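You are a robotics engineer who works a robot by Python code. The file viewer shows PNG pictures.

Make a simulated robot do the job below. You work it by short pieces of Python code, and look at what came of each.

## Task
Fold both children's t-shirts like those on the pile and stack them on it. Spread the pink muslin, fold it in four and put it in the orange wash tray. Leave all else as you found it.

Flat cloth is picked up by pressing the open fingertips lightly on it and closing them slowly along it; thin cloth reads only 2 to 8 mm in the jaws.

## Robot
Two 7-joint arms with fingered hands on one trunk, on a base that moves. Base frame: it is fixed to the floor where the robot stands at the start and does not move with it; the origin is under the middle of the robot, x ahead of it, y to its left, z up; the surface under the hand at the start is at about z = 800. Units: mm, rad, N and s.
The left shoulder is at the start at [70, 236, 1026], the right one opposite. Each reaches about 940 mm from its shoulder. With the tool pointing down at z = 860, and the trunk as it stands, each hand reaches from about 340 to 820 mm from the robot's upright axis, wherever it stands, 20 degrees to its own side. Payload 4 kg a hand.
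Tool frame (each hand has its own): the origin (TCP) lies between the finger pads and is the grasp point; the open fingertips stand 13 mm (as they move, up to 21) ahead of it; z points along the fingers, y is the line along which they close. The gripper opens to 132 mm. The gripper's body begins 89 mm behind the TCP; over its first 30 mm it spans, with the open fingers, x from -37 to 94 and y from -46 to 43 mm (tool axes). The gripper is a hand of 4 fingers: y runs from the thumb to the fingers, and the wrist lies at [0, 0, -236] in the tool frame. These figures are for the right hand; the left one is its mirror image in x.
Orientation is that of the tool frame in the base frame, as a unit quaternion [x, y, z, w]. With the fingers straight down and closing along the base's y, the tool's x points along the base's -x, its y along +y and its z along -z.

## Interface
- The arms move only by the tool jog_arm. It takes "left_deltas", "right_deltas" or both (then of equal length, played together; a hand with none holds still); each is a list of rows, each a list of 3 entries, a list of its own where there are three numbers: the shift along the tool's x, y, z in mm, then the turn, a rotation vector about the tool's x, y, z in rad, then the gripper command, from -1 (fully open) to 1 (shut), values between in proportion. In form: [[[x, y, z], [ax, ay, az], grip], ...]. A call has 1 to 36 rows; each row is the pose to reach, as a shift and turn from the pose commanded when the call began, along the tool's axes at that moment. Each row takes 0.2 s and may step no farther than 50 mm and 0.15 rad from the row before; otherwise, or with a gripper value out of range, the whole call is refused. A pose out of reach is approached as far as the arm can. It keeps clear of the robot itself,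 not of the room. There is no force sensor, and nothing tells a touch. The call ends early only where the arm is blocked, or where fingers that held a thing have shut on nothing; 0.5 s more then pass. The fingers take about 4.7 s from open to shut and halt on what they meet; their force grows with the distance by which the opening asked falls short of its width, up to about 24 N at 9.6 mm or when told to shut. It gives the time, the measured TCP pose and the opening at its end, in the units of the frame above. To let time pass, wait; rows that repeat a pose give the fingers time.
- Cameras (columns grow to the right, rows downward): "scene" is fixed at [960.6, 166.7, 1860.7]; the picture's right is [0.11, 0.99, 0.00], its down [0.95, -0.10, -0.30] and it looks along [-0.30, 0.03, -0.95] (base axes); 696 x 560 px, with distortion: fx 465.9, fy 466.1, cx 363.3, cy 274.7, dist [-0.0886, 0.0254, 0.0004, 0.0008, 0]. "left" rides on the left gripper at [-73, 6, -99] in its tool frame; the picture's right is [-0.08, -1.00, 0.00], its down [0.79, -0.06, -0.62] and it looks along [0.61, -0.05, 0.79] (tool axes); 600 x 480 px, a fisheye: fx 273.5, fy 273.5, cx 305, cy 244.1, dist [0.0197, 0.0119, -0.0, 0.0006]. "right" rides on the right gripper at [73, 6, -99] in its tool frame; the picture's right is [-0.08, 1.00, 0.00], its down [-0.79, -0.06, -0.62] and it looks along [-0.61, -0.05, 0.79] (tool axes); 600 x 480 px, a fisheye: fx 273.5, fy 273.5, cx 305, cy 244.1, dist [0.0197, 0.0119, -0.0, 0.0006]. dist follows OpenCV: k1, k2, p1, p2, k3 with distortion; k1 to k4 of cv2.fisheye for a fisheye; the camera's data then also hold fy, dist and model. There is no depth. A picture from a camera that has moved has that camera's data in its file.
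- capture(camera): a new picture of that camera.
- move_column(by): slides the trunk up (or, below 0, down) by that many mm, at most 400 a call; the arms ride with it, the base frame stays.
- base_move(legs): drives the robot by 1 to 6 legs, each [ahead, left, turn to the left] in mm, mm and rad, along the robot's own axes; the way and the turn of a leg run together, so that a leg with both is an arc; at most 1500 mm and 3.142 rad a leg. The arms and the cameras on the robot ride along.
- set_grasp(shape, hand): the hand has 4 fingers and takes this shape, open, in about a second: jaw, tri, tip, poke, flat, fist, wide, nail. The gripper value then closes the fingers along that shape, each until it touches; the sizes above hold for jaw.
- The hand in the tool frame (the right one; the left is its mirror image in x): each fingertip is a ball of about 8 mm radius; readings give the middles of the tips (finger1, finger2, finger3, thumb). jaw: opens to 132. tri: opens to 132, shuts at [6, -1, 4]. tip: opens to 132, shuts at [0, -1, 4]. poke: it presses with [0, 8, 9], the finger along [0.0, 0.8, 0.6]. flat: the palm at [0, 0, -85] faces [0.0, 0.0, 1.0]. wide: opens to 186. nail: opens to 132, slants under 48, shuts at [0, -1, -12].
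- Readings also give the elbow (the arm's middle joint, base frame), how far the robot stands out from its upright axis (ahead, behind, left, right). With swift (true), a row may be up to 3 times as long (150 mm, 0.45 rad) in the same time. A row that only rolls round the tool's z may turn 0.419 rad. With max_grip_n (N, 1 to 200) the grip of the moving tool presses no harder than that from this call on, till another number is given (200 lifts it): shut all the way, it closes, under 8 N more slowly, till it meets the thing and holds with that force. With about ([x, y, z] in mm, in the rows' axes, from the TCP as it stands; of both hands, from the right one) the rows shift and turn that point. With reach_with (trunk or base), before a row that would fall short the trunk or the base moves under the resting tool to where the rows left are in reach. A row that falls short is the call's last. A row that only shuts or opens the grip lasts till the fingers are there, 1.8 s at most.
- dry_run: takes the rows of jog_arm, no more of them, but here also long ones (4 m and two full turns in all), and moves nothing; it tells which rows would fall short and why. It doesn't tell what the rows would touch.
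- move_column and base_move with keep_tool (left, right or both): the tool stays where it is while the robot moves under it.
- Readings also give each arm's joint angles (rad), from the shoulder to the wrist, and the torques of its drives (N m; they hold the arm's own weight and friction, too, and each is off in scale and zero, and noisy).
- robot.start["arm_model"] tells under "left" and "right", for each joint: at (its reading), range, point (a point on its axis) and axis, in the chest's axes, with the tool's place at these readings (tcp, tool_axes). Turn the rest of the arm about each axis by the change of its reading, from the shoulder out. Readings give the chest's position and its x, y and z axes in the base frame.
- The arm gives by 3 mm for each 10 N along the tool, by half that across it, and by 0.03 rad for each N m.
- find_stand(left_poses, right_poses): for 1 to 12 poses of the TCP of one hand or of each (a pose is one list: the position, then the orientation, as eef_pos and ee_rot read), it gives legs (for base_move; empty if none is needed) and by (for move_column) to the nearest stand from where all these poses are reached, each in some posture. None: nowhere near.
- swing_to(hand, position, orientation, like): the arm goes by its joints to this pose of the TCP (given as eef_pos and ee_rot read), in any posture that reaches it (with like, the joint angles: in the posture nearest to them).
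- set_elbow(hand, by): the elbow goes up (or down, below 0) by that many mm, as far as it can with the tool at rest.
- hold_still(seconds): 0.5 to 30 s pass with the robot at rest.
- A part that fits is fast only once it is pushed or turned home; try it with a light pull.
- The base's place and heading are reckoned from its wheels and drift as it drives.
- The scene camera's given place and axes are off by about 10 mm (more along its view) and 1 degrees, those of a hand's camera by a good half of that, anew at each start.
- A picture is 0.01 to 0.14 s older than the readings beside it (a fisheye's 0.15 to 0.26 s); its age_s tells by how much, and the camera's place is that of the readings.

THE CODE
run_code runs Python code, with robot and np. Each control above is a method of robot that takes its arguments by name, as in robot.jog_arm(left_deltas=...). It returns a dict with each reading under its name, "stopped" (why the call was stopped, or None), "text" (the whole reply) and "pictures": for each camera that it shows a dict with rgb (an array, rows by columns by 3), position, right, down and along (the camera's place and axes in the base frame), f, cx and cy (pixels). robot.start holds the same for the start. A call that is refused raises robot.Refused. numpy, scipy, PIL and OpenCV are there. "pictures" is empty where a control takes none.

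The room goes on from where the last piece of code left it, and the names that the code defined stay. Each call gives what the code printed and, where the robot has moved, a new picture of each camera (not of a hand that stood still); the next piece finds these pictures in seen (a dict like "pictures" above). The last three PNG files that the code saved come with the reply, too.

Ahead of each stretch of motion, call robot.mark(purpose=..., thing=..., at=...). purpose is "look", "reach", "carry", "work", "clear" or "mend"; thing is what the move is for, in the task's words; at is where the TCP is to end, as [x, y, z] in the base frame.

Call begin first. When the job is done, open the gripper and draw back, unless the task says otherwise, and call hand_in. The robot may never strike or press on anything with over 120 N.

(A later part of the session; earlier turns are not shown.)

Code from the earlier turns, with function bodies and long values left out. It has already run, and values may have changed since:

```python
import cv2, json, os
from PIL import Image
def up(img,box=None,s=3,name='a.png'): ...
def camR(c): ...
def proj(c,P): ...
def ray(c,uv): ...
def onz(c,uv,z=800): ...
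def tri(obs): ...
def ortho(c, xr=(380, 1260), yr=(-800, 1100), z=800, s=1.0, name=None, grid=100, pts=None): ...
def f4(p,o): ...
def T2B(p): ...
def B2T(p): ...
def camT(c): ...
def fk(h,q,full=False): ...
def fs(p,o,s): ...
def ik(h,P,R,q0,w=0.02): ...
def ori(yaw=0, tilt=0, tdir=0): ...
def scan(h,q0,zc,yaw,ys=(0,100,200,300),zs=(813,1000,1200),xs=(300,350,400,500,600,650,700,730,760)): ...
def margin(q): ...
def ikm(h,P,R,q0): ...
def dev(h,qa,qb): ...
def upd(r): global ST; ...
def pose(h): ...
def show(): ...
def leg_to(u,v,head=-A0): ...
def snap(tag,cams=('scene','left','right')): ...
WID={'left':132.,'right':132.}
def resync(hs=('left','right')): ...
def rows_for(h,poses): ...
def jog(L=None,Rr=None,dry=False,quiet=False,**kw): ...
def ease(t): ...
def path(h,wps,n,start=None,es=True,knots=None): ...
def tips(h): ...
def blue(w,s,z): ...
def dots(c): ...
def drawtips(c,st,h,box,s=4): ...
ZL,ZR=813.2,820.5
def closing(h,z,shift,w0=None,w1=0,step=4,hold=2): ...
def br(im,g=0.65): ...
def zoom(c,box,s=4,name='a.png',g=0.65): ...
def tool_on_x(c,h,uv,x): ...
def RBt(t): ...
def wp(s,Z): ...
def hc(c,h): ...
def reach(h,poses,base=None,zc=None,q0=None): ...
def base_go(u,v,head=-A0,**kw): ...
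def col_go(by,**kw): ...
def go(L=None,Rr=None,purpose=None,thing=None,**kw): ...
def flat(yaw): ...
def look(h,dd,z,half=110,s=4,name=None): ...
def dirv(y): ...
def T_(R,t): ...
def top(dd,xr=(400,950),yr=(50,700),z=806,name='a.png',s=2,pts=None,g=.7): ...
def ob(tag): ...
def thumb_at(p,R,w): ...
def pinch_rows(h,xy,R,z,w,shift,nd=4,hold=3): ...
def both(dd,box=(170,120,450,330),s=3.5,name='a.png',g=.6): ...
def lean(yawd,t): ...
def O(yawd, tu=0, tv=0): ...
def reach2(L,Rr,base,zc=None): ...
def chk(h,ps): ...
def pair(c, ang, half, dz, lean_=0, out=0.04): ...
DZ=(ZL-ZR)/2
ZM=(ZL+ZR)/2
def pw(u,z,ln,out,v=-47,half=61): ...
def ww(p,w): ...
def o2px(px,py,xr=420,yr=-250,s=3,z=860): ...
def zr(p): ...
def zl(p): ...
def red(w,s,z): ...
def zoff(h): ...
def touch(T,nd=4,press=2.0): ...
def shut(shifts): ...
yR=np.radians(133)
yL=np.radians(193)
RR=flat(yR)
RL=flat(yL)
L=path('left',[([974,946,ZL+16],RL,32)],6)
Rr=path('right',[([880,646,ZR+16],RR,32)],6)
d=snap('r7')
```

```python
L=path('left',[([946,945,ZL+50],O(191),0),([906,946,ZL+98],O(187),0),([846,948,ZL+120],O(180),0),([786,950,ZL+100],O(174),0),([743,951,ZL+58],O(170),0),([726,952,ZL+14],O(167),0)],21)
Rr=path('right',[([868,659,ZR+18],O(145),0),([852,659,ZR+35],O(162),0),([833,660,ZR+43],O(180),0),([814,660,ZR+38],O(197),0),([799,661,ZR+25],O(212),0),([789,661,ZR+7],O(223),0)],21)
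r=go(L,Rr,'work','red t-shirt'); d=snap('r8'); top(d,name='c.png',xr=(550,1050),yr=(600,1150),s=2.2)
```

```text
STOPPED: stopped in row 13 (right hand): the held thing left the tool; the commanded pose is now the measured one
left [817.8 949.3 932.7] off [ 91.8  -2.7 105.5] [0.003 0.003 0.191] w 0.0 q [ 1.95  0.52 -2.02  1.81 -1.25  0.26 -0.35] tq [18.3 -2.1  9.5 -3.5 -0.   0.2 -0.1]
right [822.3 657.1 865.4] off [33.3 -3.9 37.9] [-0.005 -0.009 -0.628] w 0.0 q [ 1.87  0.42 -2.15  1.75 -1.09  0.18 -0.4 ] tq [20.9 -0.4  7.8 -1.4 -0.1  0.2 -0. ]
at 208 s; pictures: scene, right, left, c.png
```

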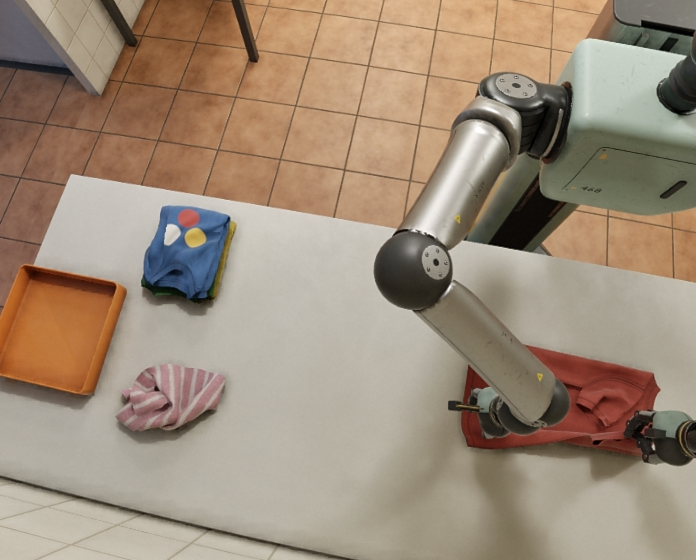

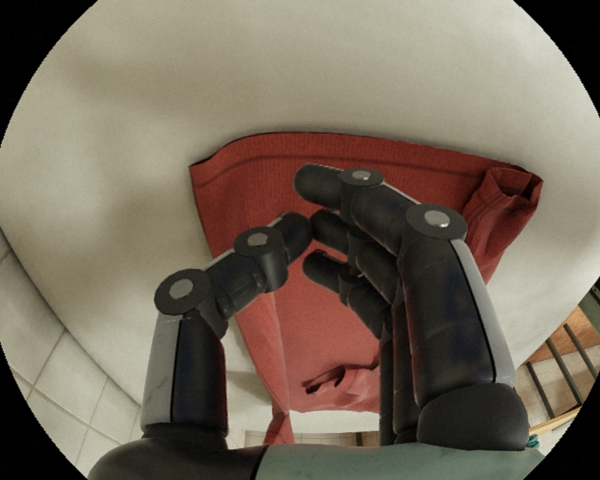

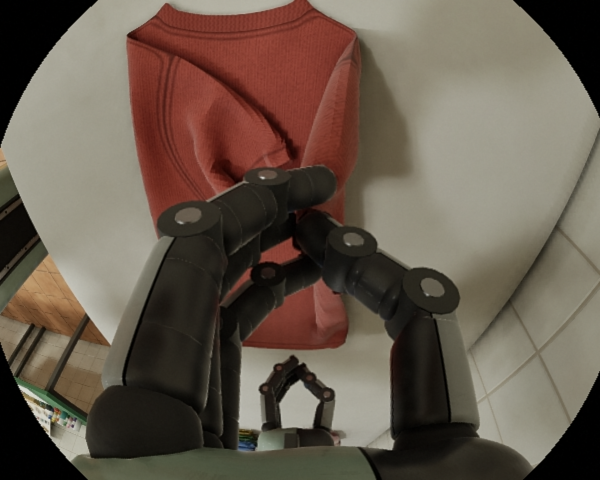

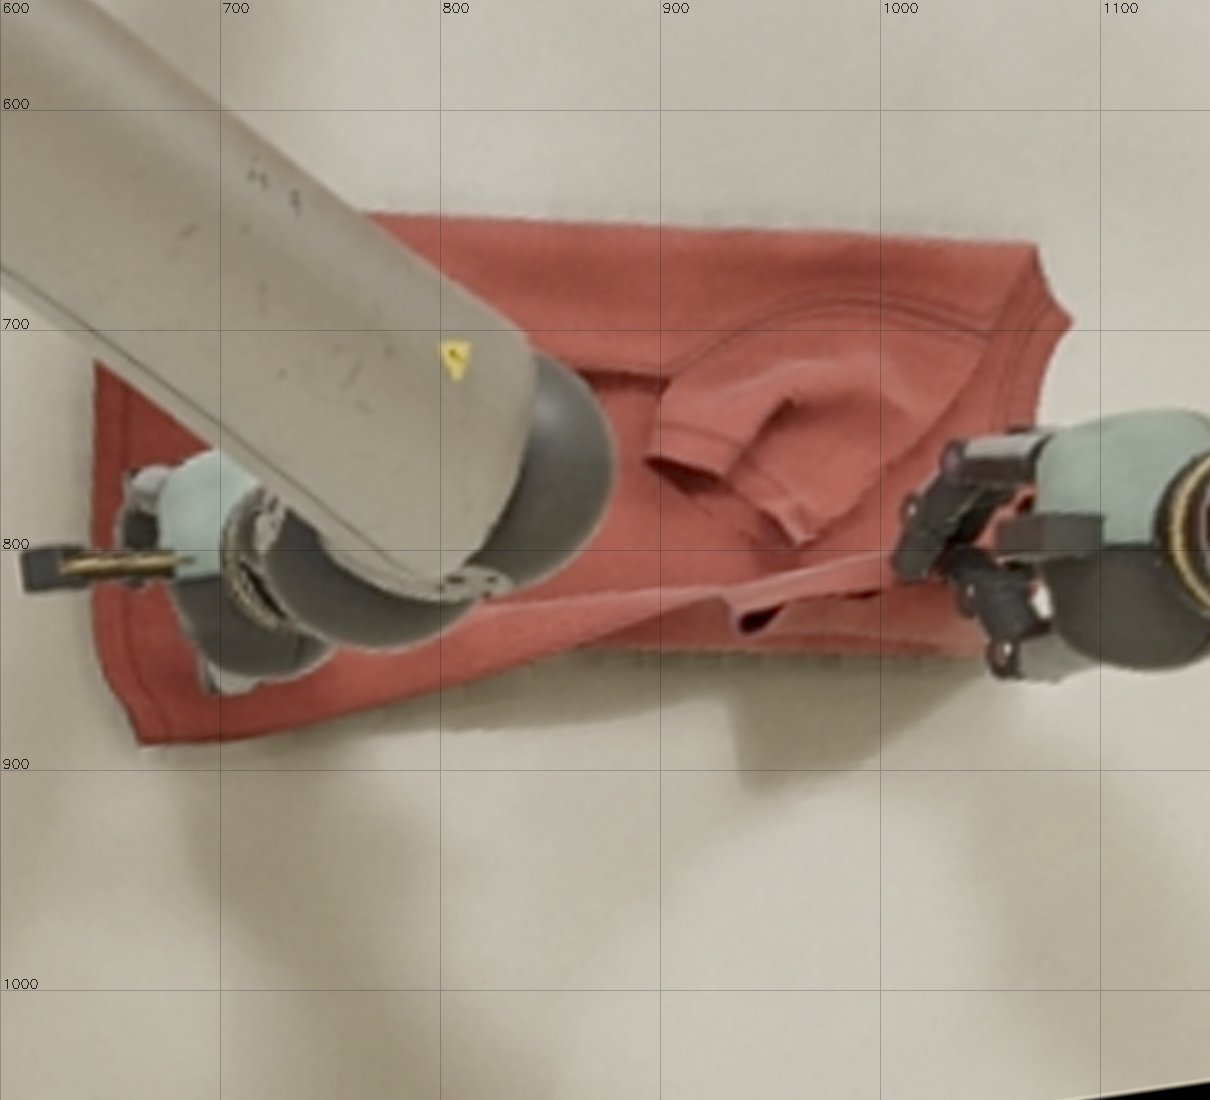

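```python
resync(); WID['left']=0; WID['right']=0
sT=camT(d['scene']); rT=hc(d['right'],'right'); lT=hc(d['left'],'left')
sp=proj(sT,[888,663,806])[0]; print(sp)
print(tri([(sT,sp),(rT,(190,166))]), tri([(lT,(347,344)),(rT,(190,166))]))
zoom(d['right'],(160,110,400,440),3,'a.png',0.6); zoom(d['left'],(280,200,380,370),6,'b.png',0.6)
ortho(rT,xr=(620,950),yr=(580,900),z=ZR-13,s=3,name='c.png',grid=20)
```

```text
[467.16645133 445.59526977]
(array([890.68456052, 653.10486204, 816.50782804]), [8.0, 8.0]) (array([896.38327667, 648.89480892, 806.99521271]), [0.7, 0.7])
at 208 s; pictures: a.png, b.png, c.png
```

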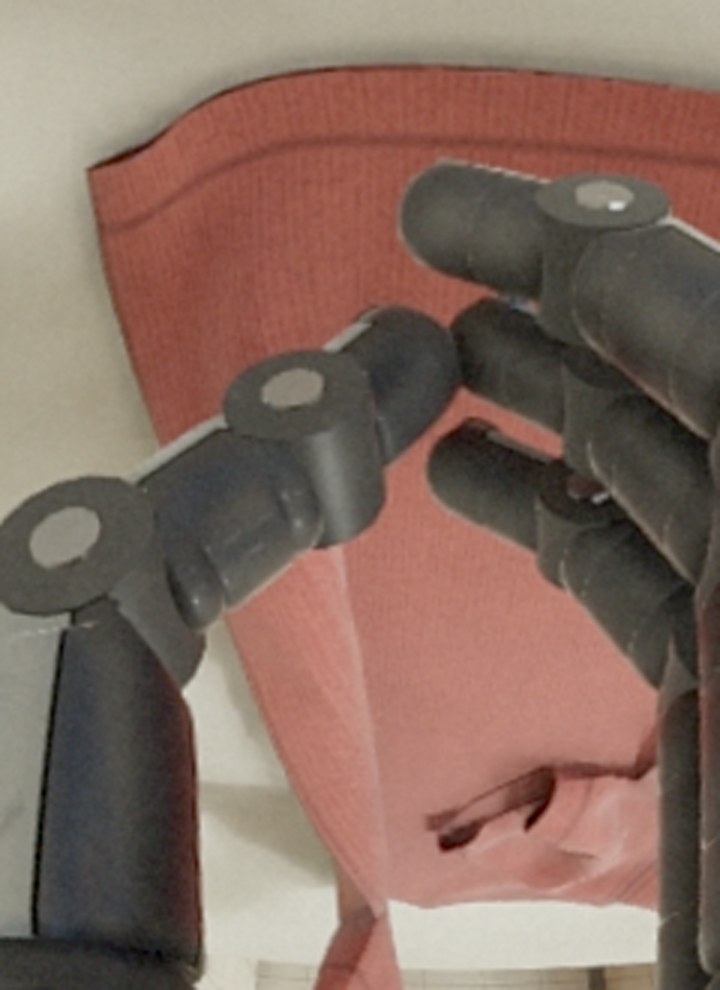

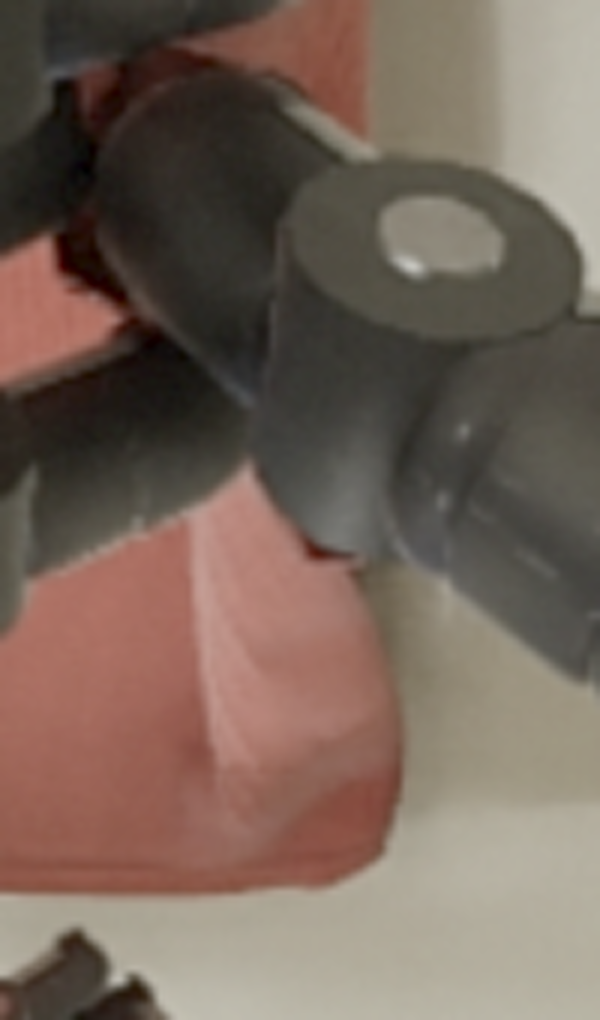

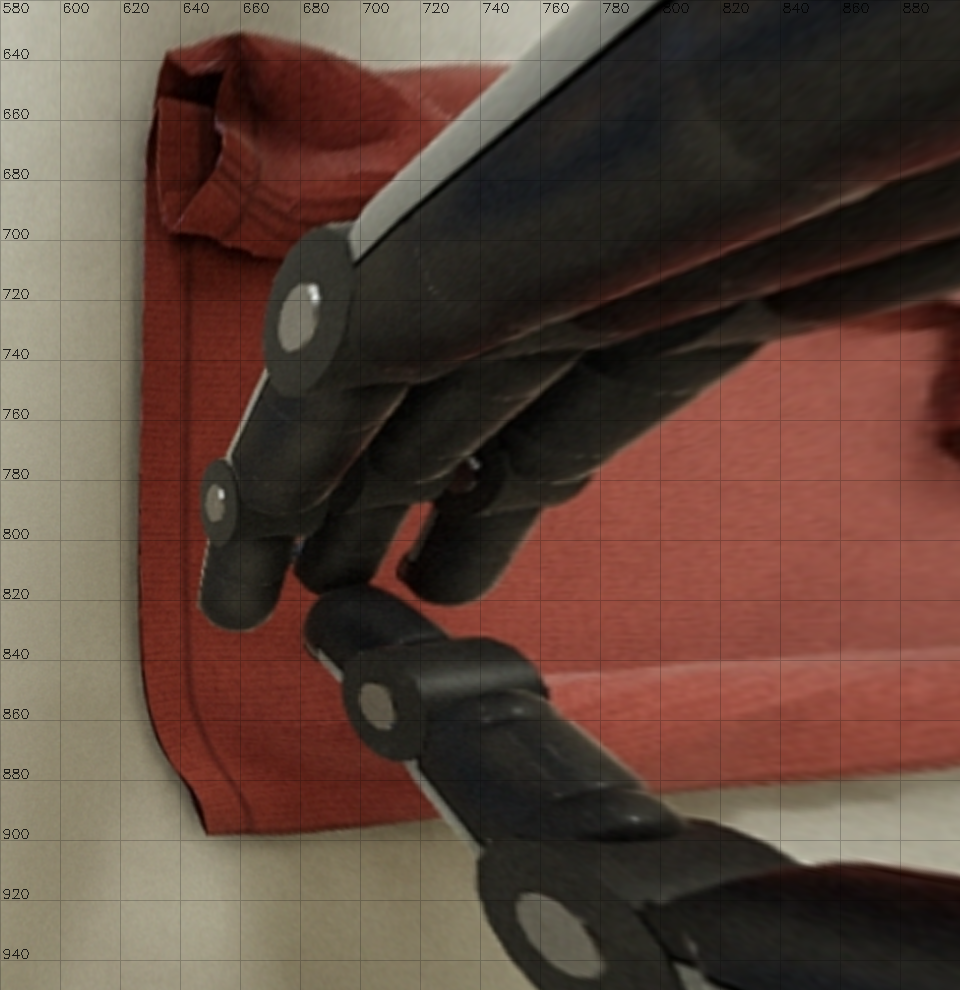

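```python
yR=np.radians(148); RR=flat(yR); pR=np.array([892,654.])+dirv(yR)*30
Rr=path('right',[([850,664,ZR+46],O(165),28),([*pR,ZR+28],RR,40)],9,knots=[0,.55,1])
go(None,Rr,'mend','red t-shirt')
touch({'right':(pR[0],pR[1],RR,40,ZR)},nd=5)
shut({'right':16}); d=snap('r9'); both({'right':d['right']})
```

```text
right [867.3 669.6 848.2] off [ 0.8 -0.3 -0.3] [ 0.001 -0.    -0.002] w 36.3 q [ 1.74  0.36 -2.05  1.49 -1.16  0.2   0.13] tq [22.6 -0.7  7.7 -1.9  0.   0.2  0. ]
right [867.3 670.1 820.8] off [0.7 0.2 2. ] [ 0.001 -0.    -0.   ] w 40.3 q [ 1.71  0.34 -2.09  1.46 -1.11  0.19  0.12] tq [19.8 -0.6  6.2 -1.7 -0.1 -0.  -0.1]
press {'right': np.float64(2.3)}
right [854.3 678.2 820.7] off [ 1.3 -0.2  1.9] [ 0.001 -0.003 -0.   ] w 3.0 q [ 1.71  0.34 -2.07  1.52 -1.12  0.16  0.17] tq [19.3 -0.6  6.4 -0.6  0.1  0.3 -0. ]
right [[22.8, 2.9, 1.2], [0.1, 10.4, 5.7], [-23.6, 3.3, 2.9], [-0.1, -5.3, 1.0]]
at 216 s; pictures: scene, right, a.png
```

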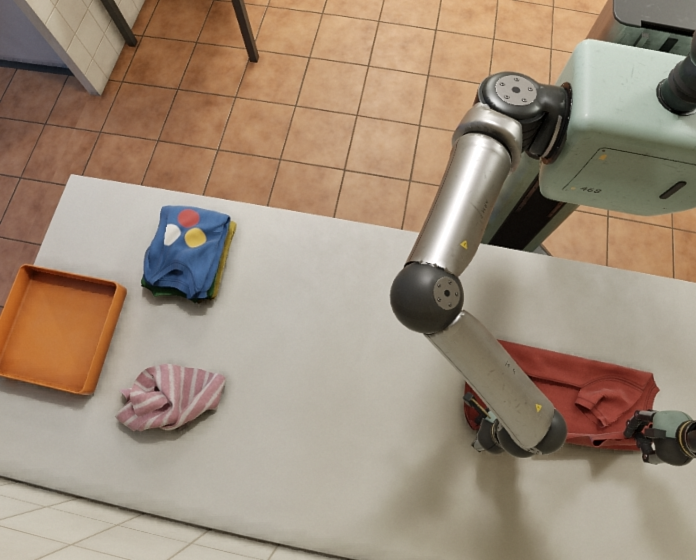

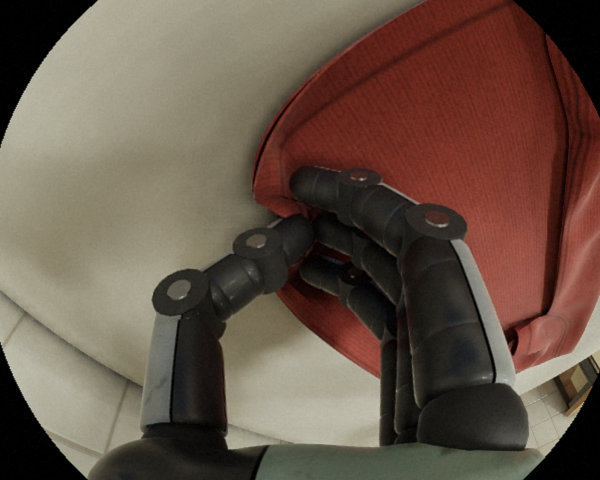

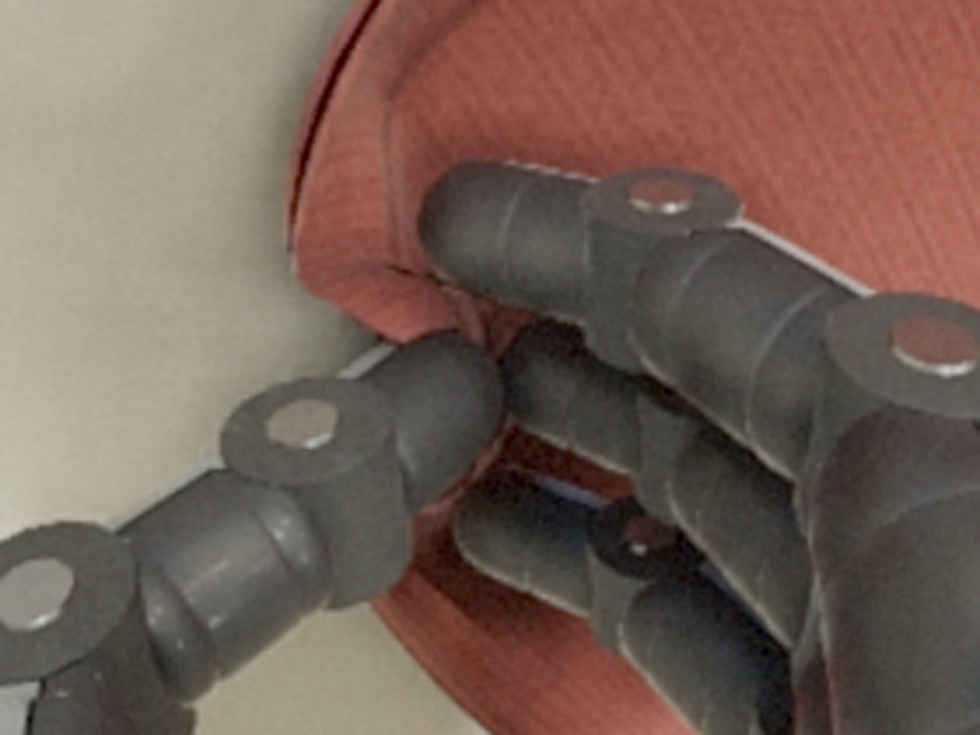

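```python
L=path('left',[([805,949,ZL+110],O(177),0),([780,950,ZL+95],O(174),0),([743,951,ZL+58],O(170),0),([724,953,ZL+15],O(167),0)],15,knots=[0,.28,.5,.76,1])
Rr=path('right',[([847,677,ZR+17],O(157),0),([830,673,ZR+31],O(172),0),([809,669,ZR+27],O(190),0),([793,665,ZR+9],O(205),0)],15,knots=[0,.28,.5,.76,1])
r=go(L,Rr,'work','red t-shirt'); d=snap('r10'); top(d,name='c.png',xr=(550,1050),yr=(600,1150),s=2.2)
```

```text
STOPPED: stopped in row 10 (right hand): the held thing left the tool; the commanded pose is now the measured one
left [761.3 950.6 892.4] off [37.3 -2.4 64.2] [0.001 0.001 0.089] w 0.0 q [ 1.89  0.59 -2.04  2.01 -1.21  0.12 -0.32] tq [16.9 -2.1  9.7 -2.3  0.   0.1 -0. ]
right [819.6 670.3 850.6] off [26.6  5.3 21.1] [-0.001 -0.002 -0.422] w 0.0 q [ 1.82  0.4  -2.12  1.73 -1.1   0.16 -0.28] tq [20.7 -1.1  7.4 -1.5 -0.1  0.1 -0. ]
at 218 s; pictures: scene, right, left, c.png
```

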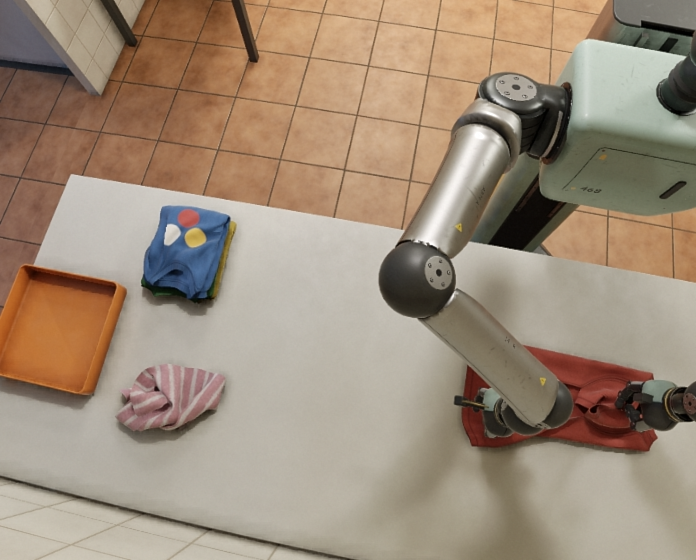

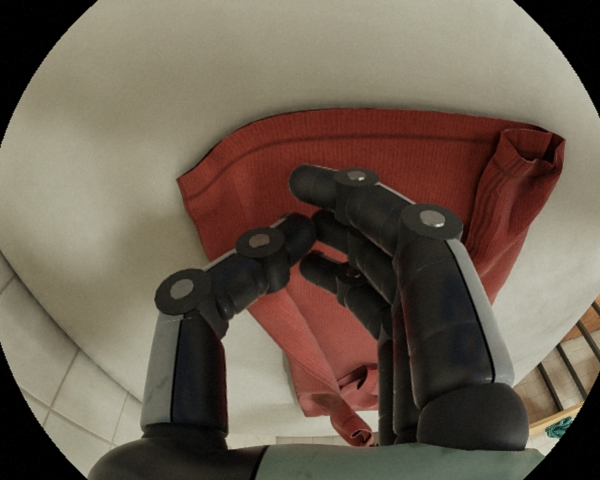

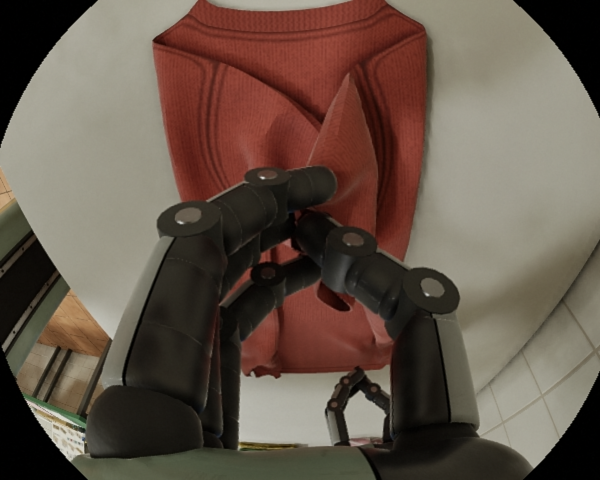

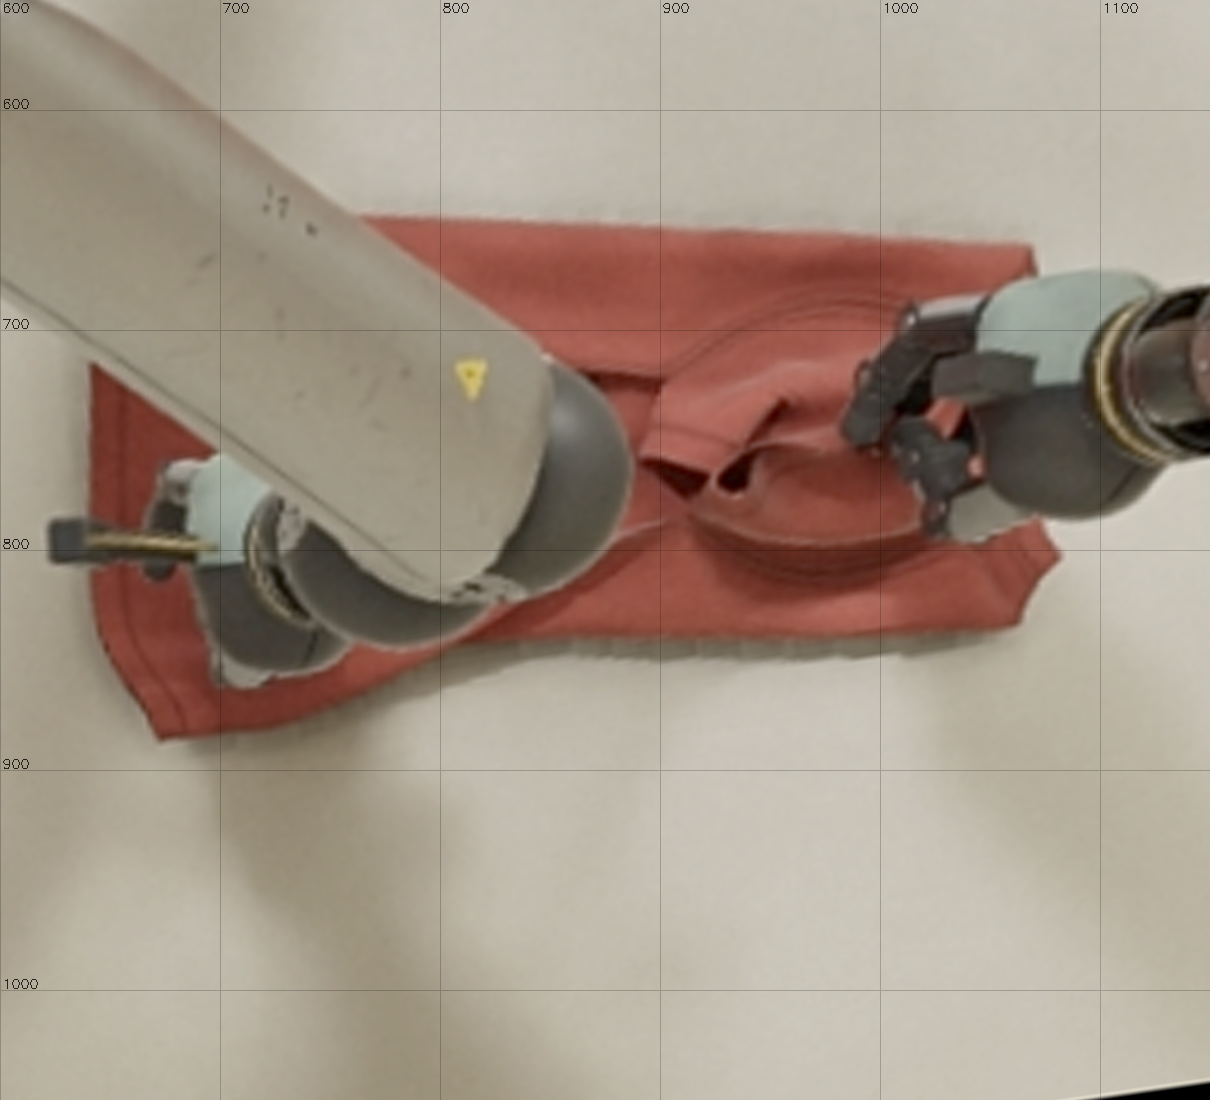

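```python
resync(); WID['left']=0; WID['right']=0
show()
d=snap('r70',['scene','left','right'])
top(d,(560,1000),(560,1160),803,'a.png',2)
```

```text
left T [761.3 950.6 892.4] w 0.0 q [ 1.89  0.59 -2.04  2.01 -1.21  0.12 -0.32] z [-0.002  0.001 -1.   ] y [-0.991  0.137  0.002]
right T [819.6 670.3 850.6] w 0.0 q [ 1.82  0.4  -2.12  1.73 -1.1   0.16 -0.28] z [ 0.002 -0.001 -1.   ] y [-1.    -0.014 -0.002]
base [509.0, 678.2, -0.29] chest [511.1, 675.9, 1221.0] t 217.7
at 218 s; pictures: a.png
```

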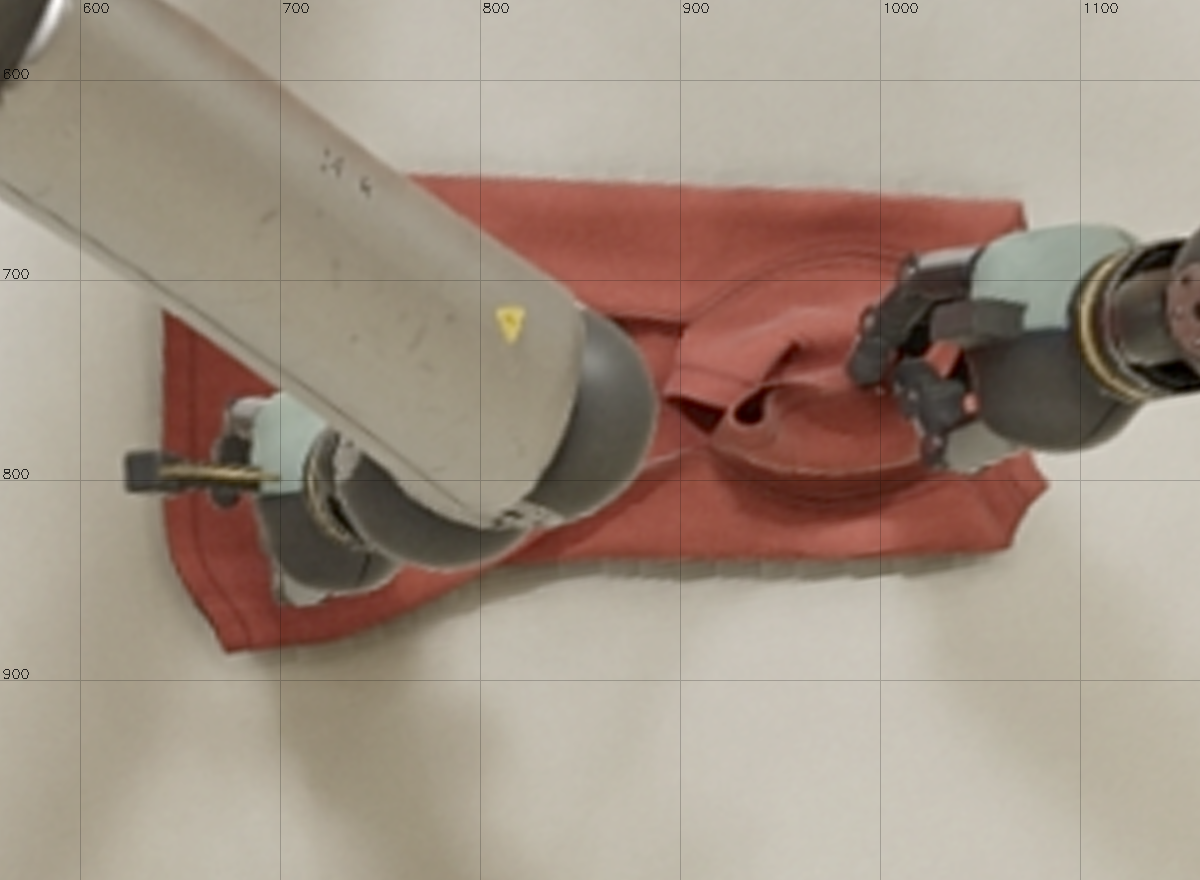

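```python
Image.fromarray(cv2.resize(br(d['right']['rgb'],.65),None,fx=2,fy=2,interpolation=cv2.INTER_CUBIC)).save('a.png')
Image.fromarray(cv2.resize(br(d['left']['rgb'],.65),None,fx=2,fy=2,interpolation=cv2.INTER_CUBIC)).save('b.png')
Image.fromarray(cv2.resize(br(d['scene']['rgb'],.8),None,fx=2,fy=2,interpolation=cv2.INTER_CUBIC)).save('c.png')
print(ZL,ZR,ZM,DZ)
```

```text
813.2 820.5 816.85 -3.6499999999999773
at 218 s; pictures: a.png, b.png, c.png
```

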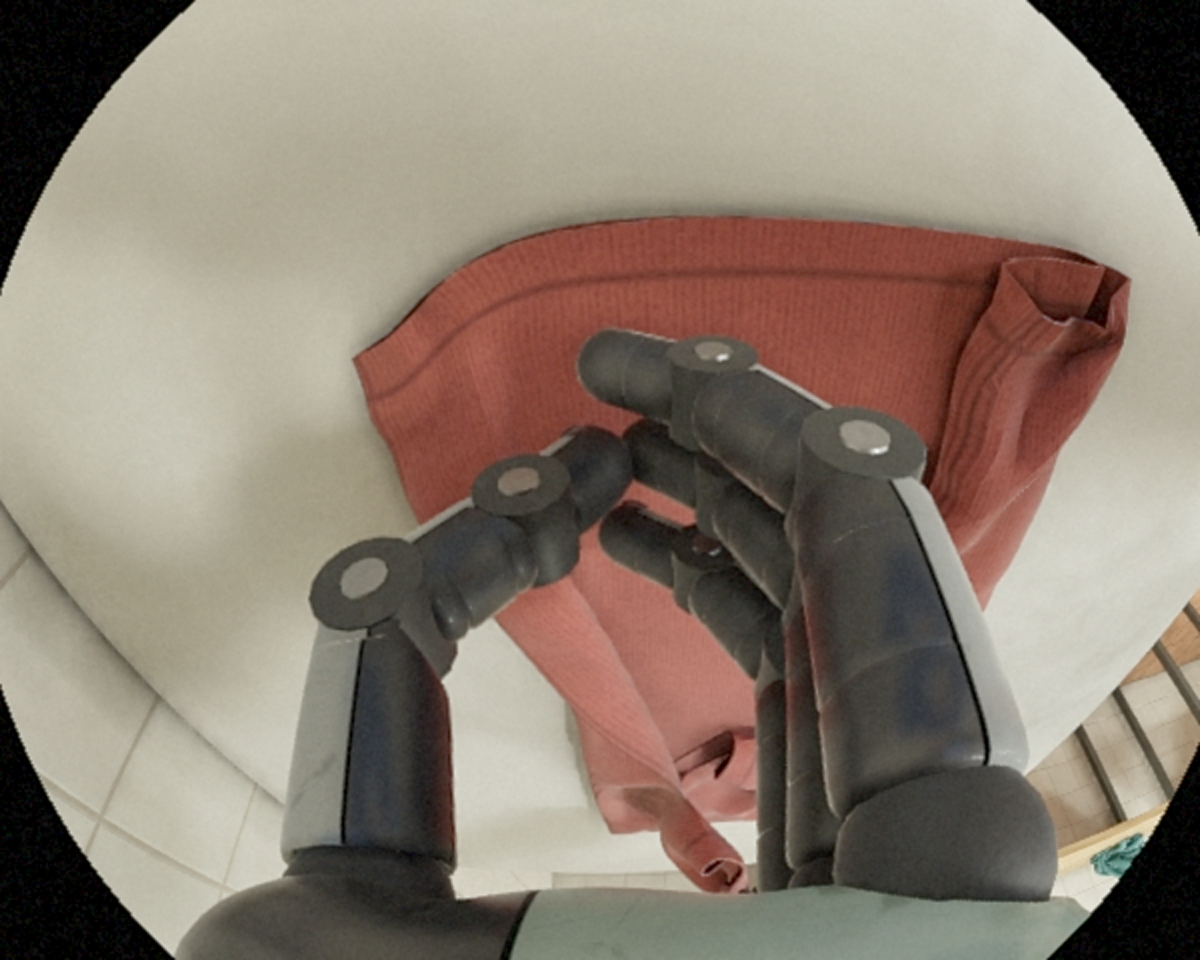

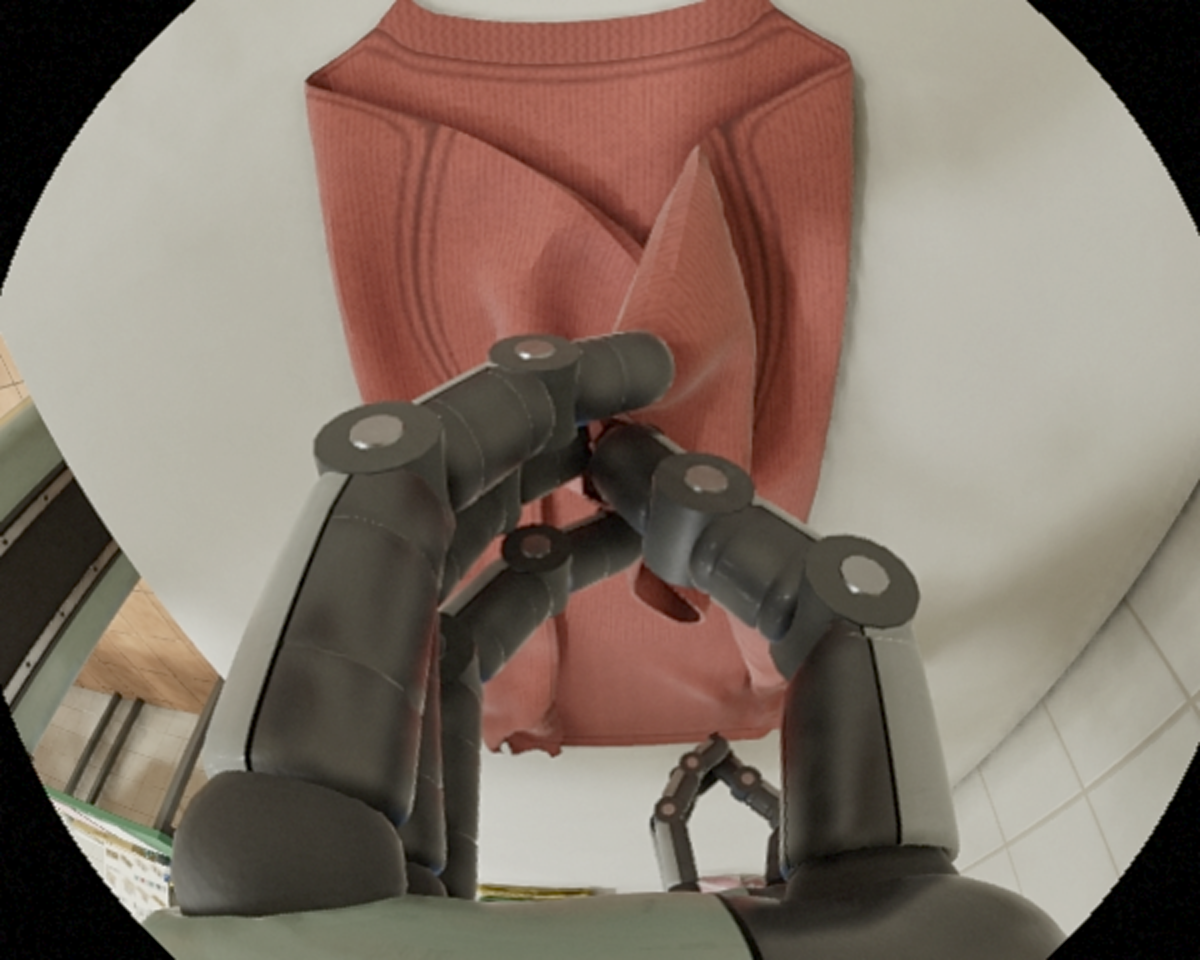

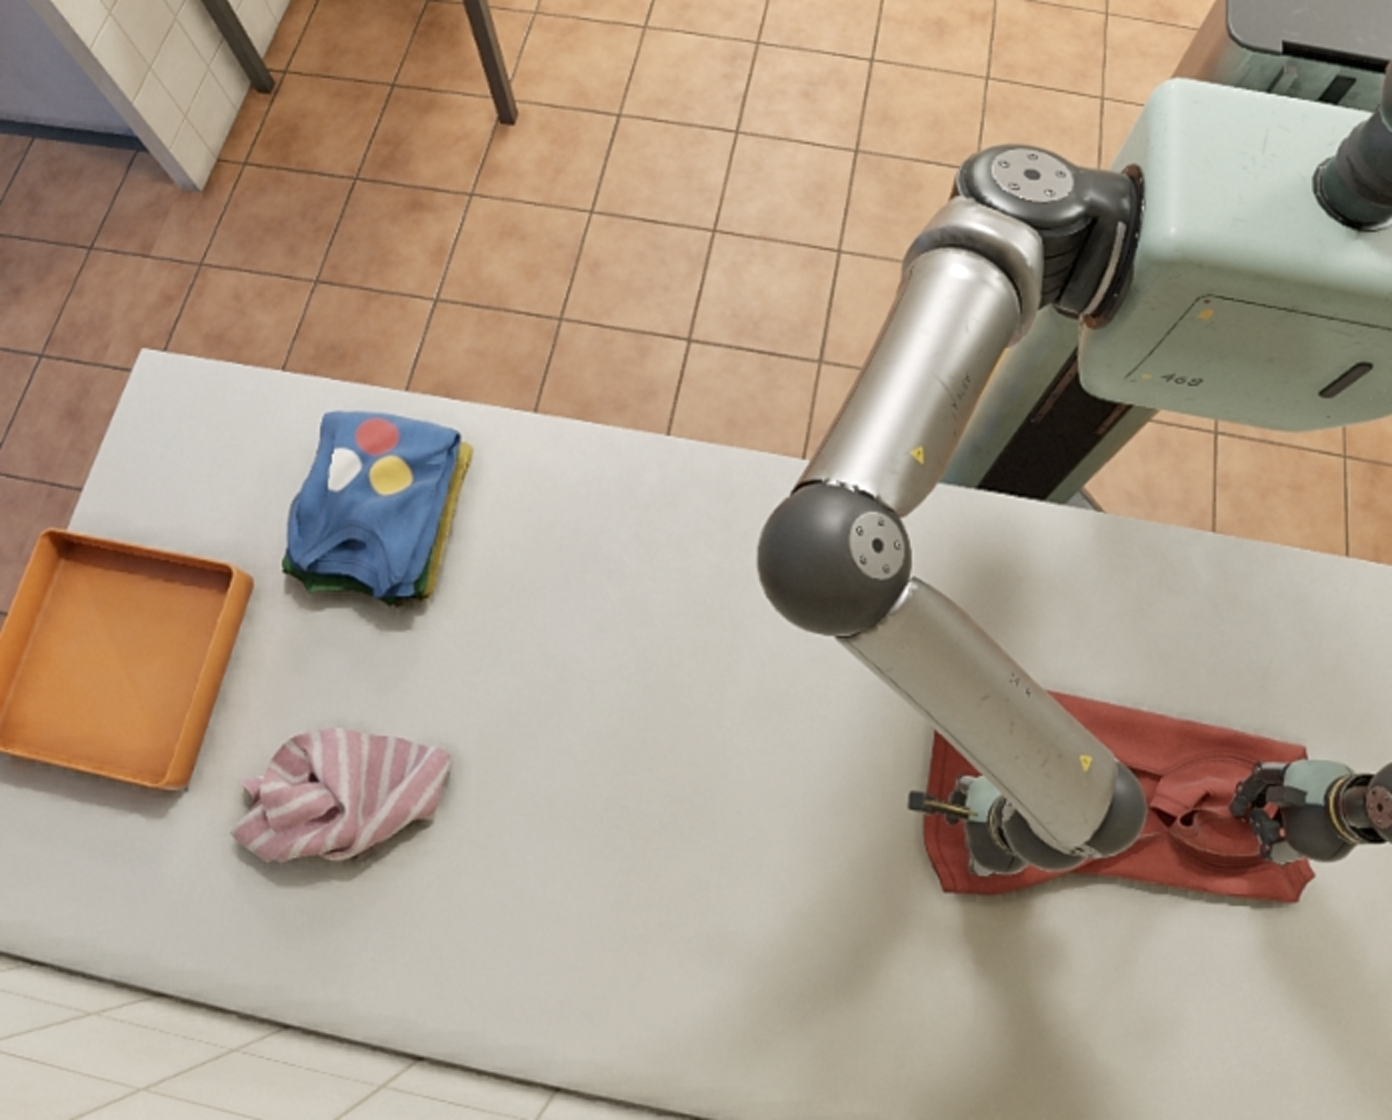

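```python
zoom(d['right'],(150,130,420,450),4,'a.png')
zoom(d['scene'],(450,380,620,470),7,'b.png',.8)
zoom(d['left'],(300,240,430,420),7,'c.png')
cR=hc(d['right'],'right'); cS=camT(d['scene']); cL=hc(d['left'],'left')
print(cR['position'],cS['position'],cL['position'])
print(onz(cR,[[177.5,179]],806),onz(cS,[[471.5,446]],806))
```

```text
[814.2677479  599.50191668 950.14072212] [ 873.6879346   432.67845214 1860.7       ] [ 764.40609237 1021.52478374  992.38359232]
[[896.32885113 656.9218108  806.        ]] [[887.24715587 672.38990142 806.        ]]
at 218 s; pictures: a.png, b.png, c.png
```

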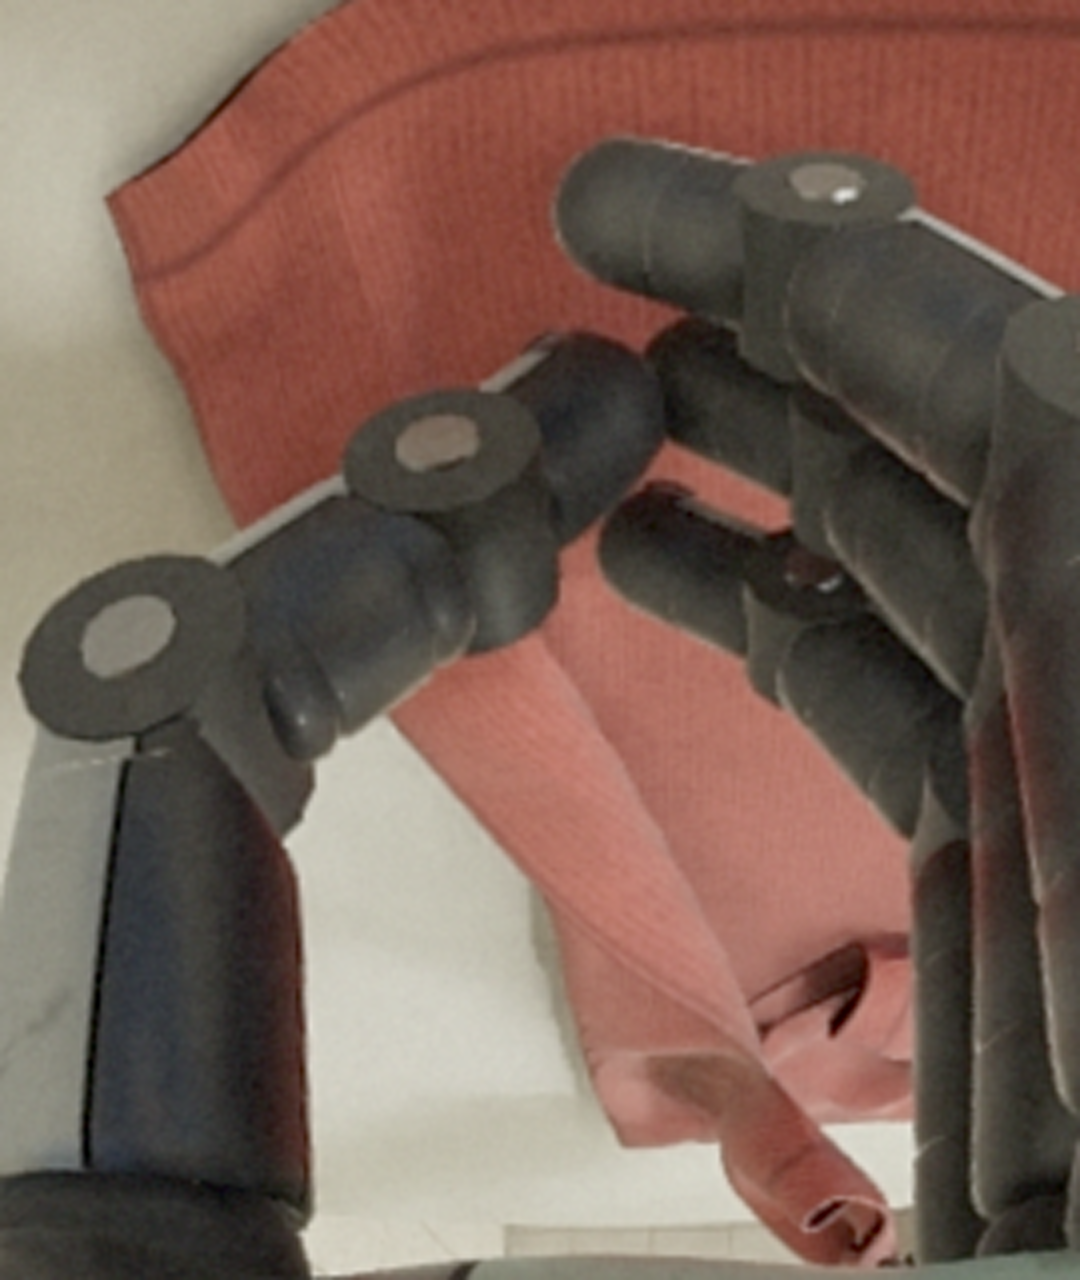

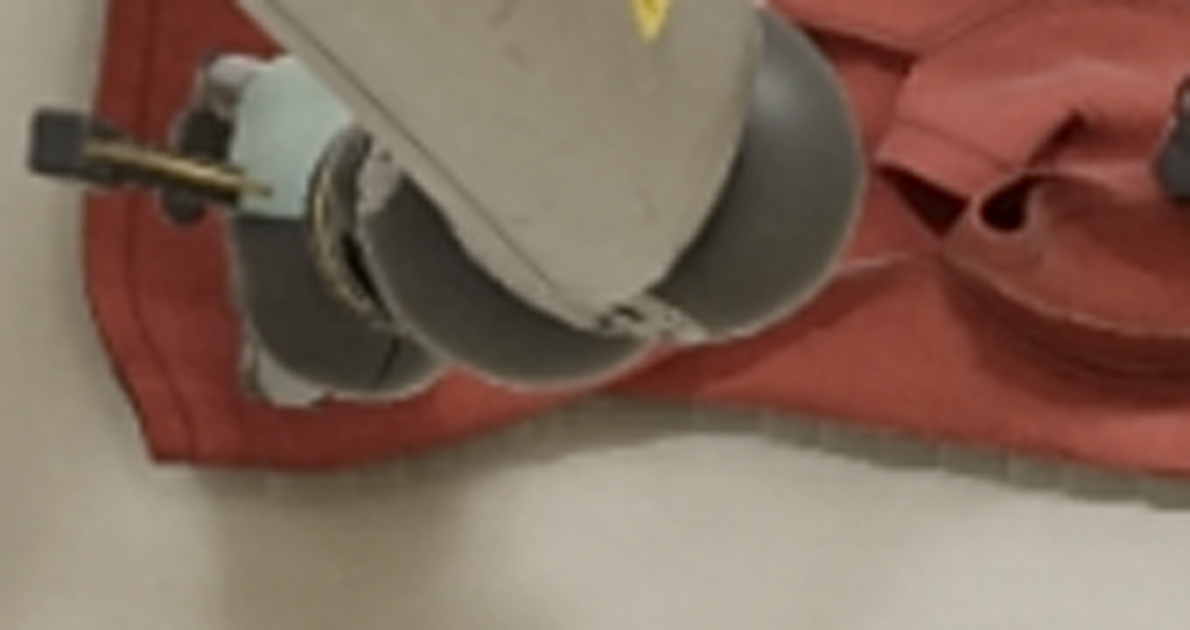

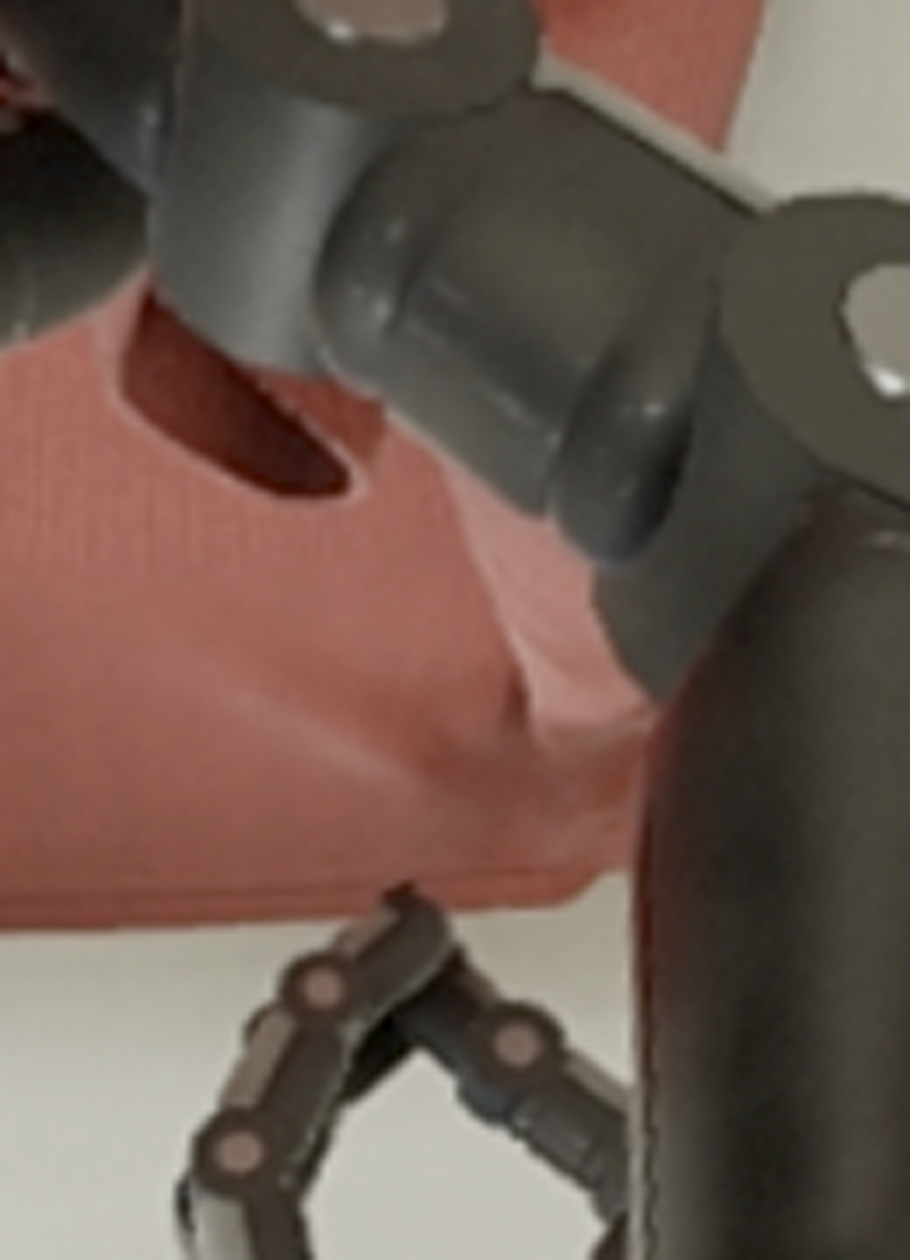

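```python
def curve_tri(c1,p1,c2,p2,off1=(0,0,0)):
    # for points p1 in camera c1, the place on their rays that projects onto polyline p2 in camera c2
    p2=np.array(p2,float); P2=np.vstack([np.linspace(a,b,40) for a,b in zip(p2[:-1],p2[1:])]); out=[]
    for uv in p1:
        zs=np.arange(795,900,0.5); X=np.array([onz(c1,[uv],z)[0] for z in zs])+np.array(off1)
        q=proj(c2,X); dd=np.linalg.norm(q[:,None]-P2[None],axis=2).min(1); i=dd.argmin(); out.append(np.r_[X[i],dd[i]])
    return np.array(out).round(1)
ps=np.array([(155,462),(250,466),(340,467),(440,447),(520,420),(600,392),(660,350),(740,320),(940,255)])/7+[450,380]-0.43
pr=np.array([(107,197),(145,320),(185,385),(237,527),(300,610),(387,712),(530,880),(640,965),(750,1040)])/4+[150,130]-0.37
print(curve_tri(cS,ps,cR,pr,(8,-17,0)))
pr2=np.array([(545,628),(650,810),(760,1040)])/4+[150,130]-0.37
ps2=np.array([(830,272),(880,258),(930,252)])/7+[450,380]-0.43
print(curve_tri(cS,ps2,cR,pr2,(8,-17,0)))
print(tips('right'))
```

```text
[[8.942e+02 6.546e+02 8.110e+02 3.000e-01]
 [8.905e+02 6.830e+02 8.140e+02 0.000e+00]
 [8.861e+02 7.089e+02 8.195e+02 1.000e-01]
 [8.752e+02 7.377e+02 8.230e+02 2.000e-01]
 [8.634e+02 7.596e+02 8.285e+02 5.000e-01]
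 [8.513e+02 7.810e+02 8.350e+02 2.000e-01]
 [8.365e+02 7.945e+02 8.450e+02 4.000e-01]
 [8.238e+02 8.178e+02 8.460e+02 2.000e-01]
 [7.941e+02 8.811e+02 8.395e+02 4.600e+00]]
[[8.043e+02 8.492e+02 8.345e+02 4.000e-01]
 [7.984e+02 8.602e+02 8.445e+02 4.000e-01]
 [7.938e+02 8.772e+02 8.410e+02 2.600e+00]]
[[ 22.6   3.9   3.9]
 [ -0.6  10.1   6.1]
 [-22.5   4.1   3.8]
 [ -0.1  -5.3   1. ]]
at 218 s; pictures: none, as the robot has not moved
```

```python
L=path('left',[([738,952,868],flat(np.radians(169)),0),([724,953,ZL+15],flat(np.radians(167)),0)],12)
Rr=path('right',[([838,715,872],O(180,0.03),34),([850,765,870],O(180,0.05),64)],12)
r=go(L,Rr,'work','red t-shirt')
d=snap('r71')
Image.fromarray(cv2.resize(br(d['right']['rgb'],.65),None,fx=2,fy=2,interpolation=cv2.INTER_CUBIC)).save('a.png')
Image.fromarray(cv2.resize(br(d['left']['rgb'],.65),None,fx=2,fy=2,interpolation=cv2.INTER_CUBIC)).save('b.png')
top(d,(560,1000),(560,1160),803,'c.png',2)
```

```text
left [725.1 952.3 828.1] off [ 1.1 -0.7 -0.1] [-0.002 -0.001  0.001] w 0.0 q [ 1.76  0.6  -2.09  2.07 -1.14 -0.04 -0.37] tq [16.7 -1.4  9.2 -1.1 -0.   0.1 -0. ]
right [850.3 764.6 869.7] off [ 0.3 -0.4 -0.3] [-0.003  0.002  0.003] w 63.0 q [ 1.79  0.12 -2.05  1.4  -1.17  0.34 -0.29] tq [22.4  0.2  7.4 -2.3 -0.1  0.2 -0. ]
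at 221 s; pictures: scene, right, left, a.png, b.png, c.png
```

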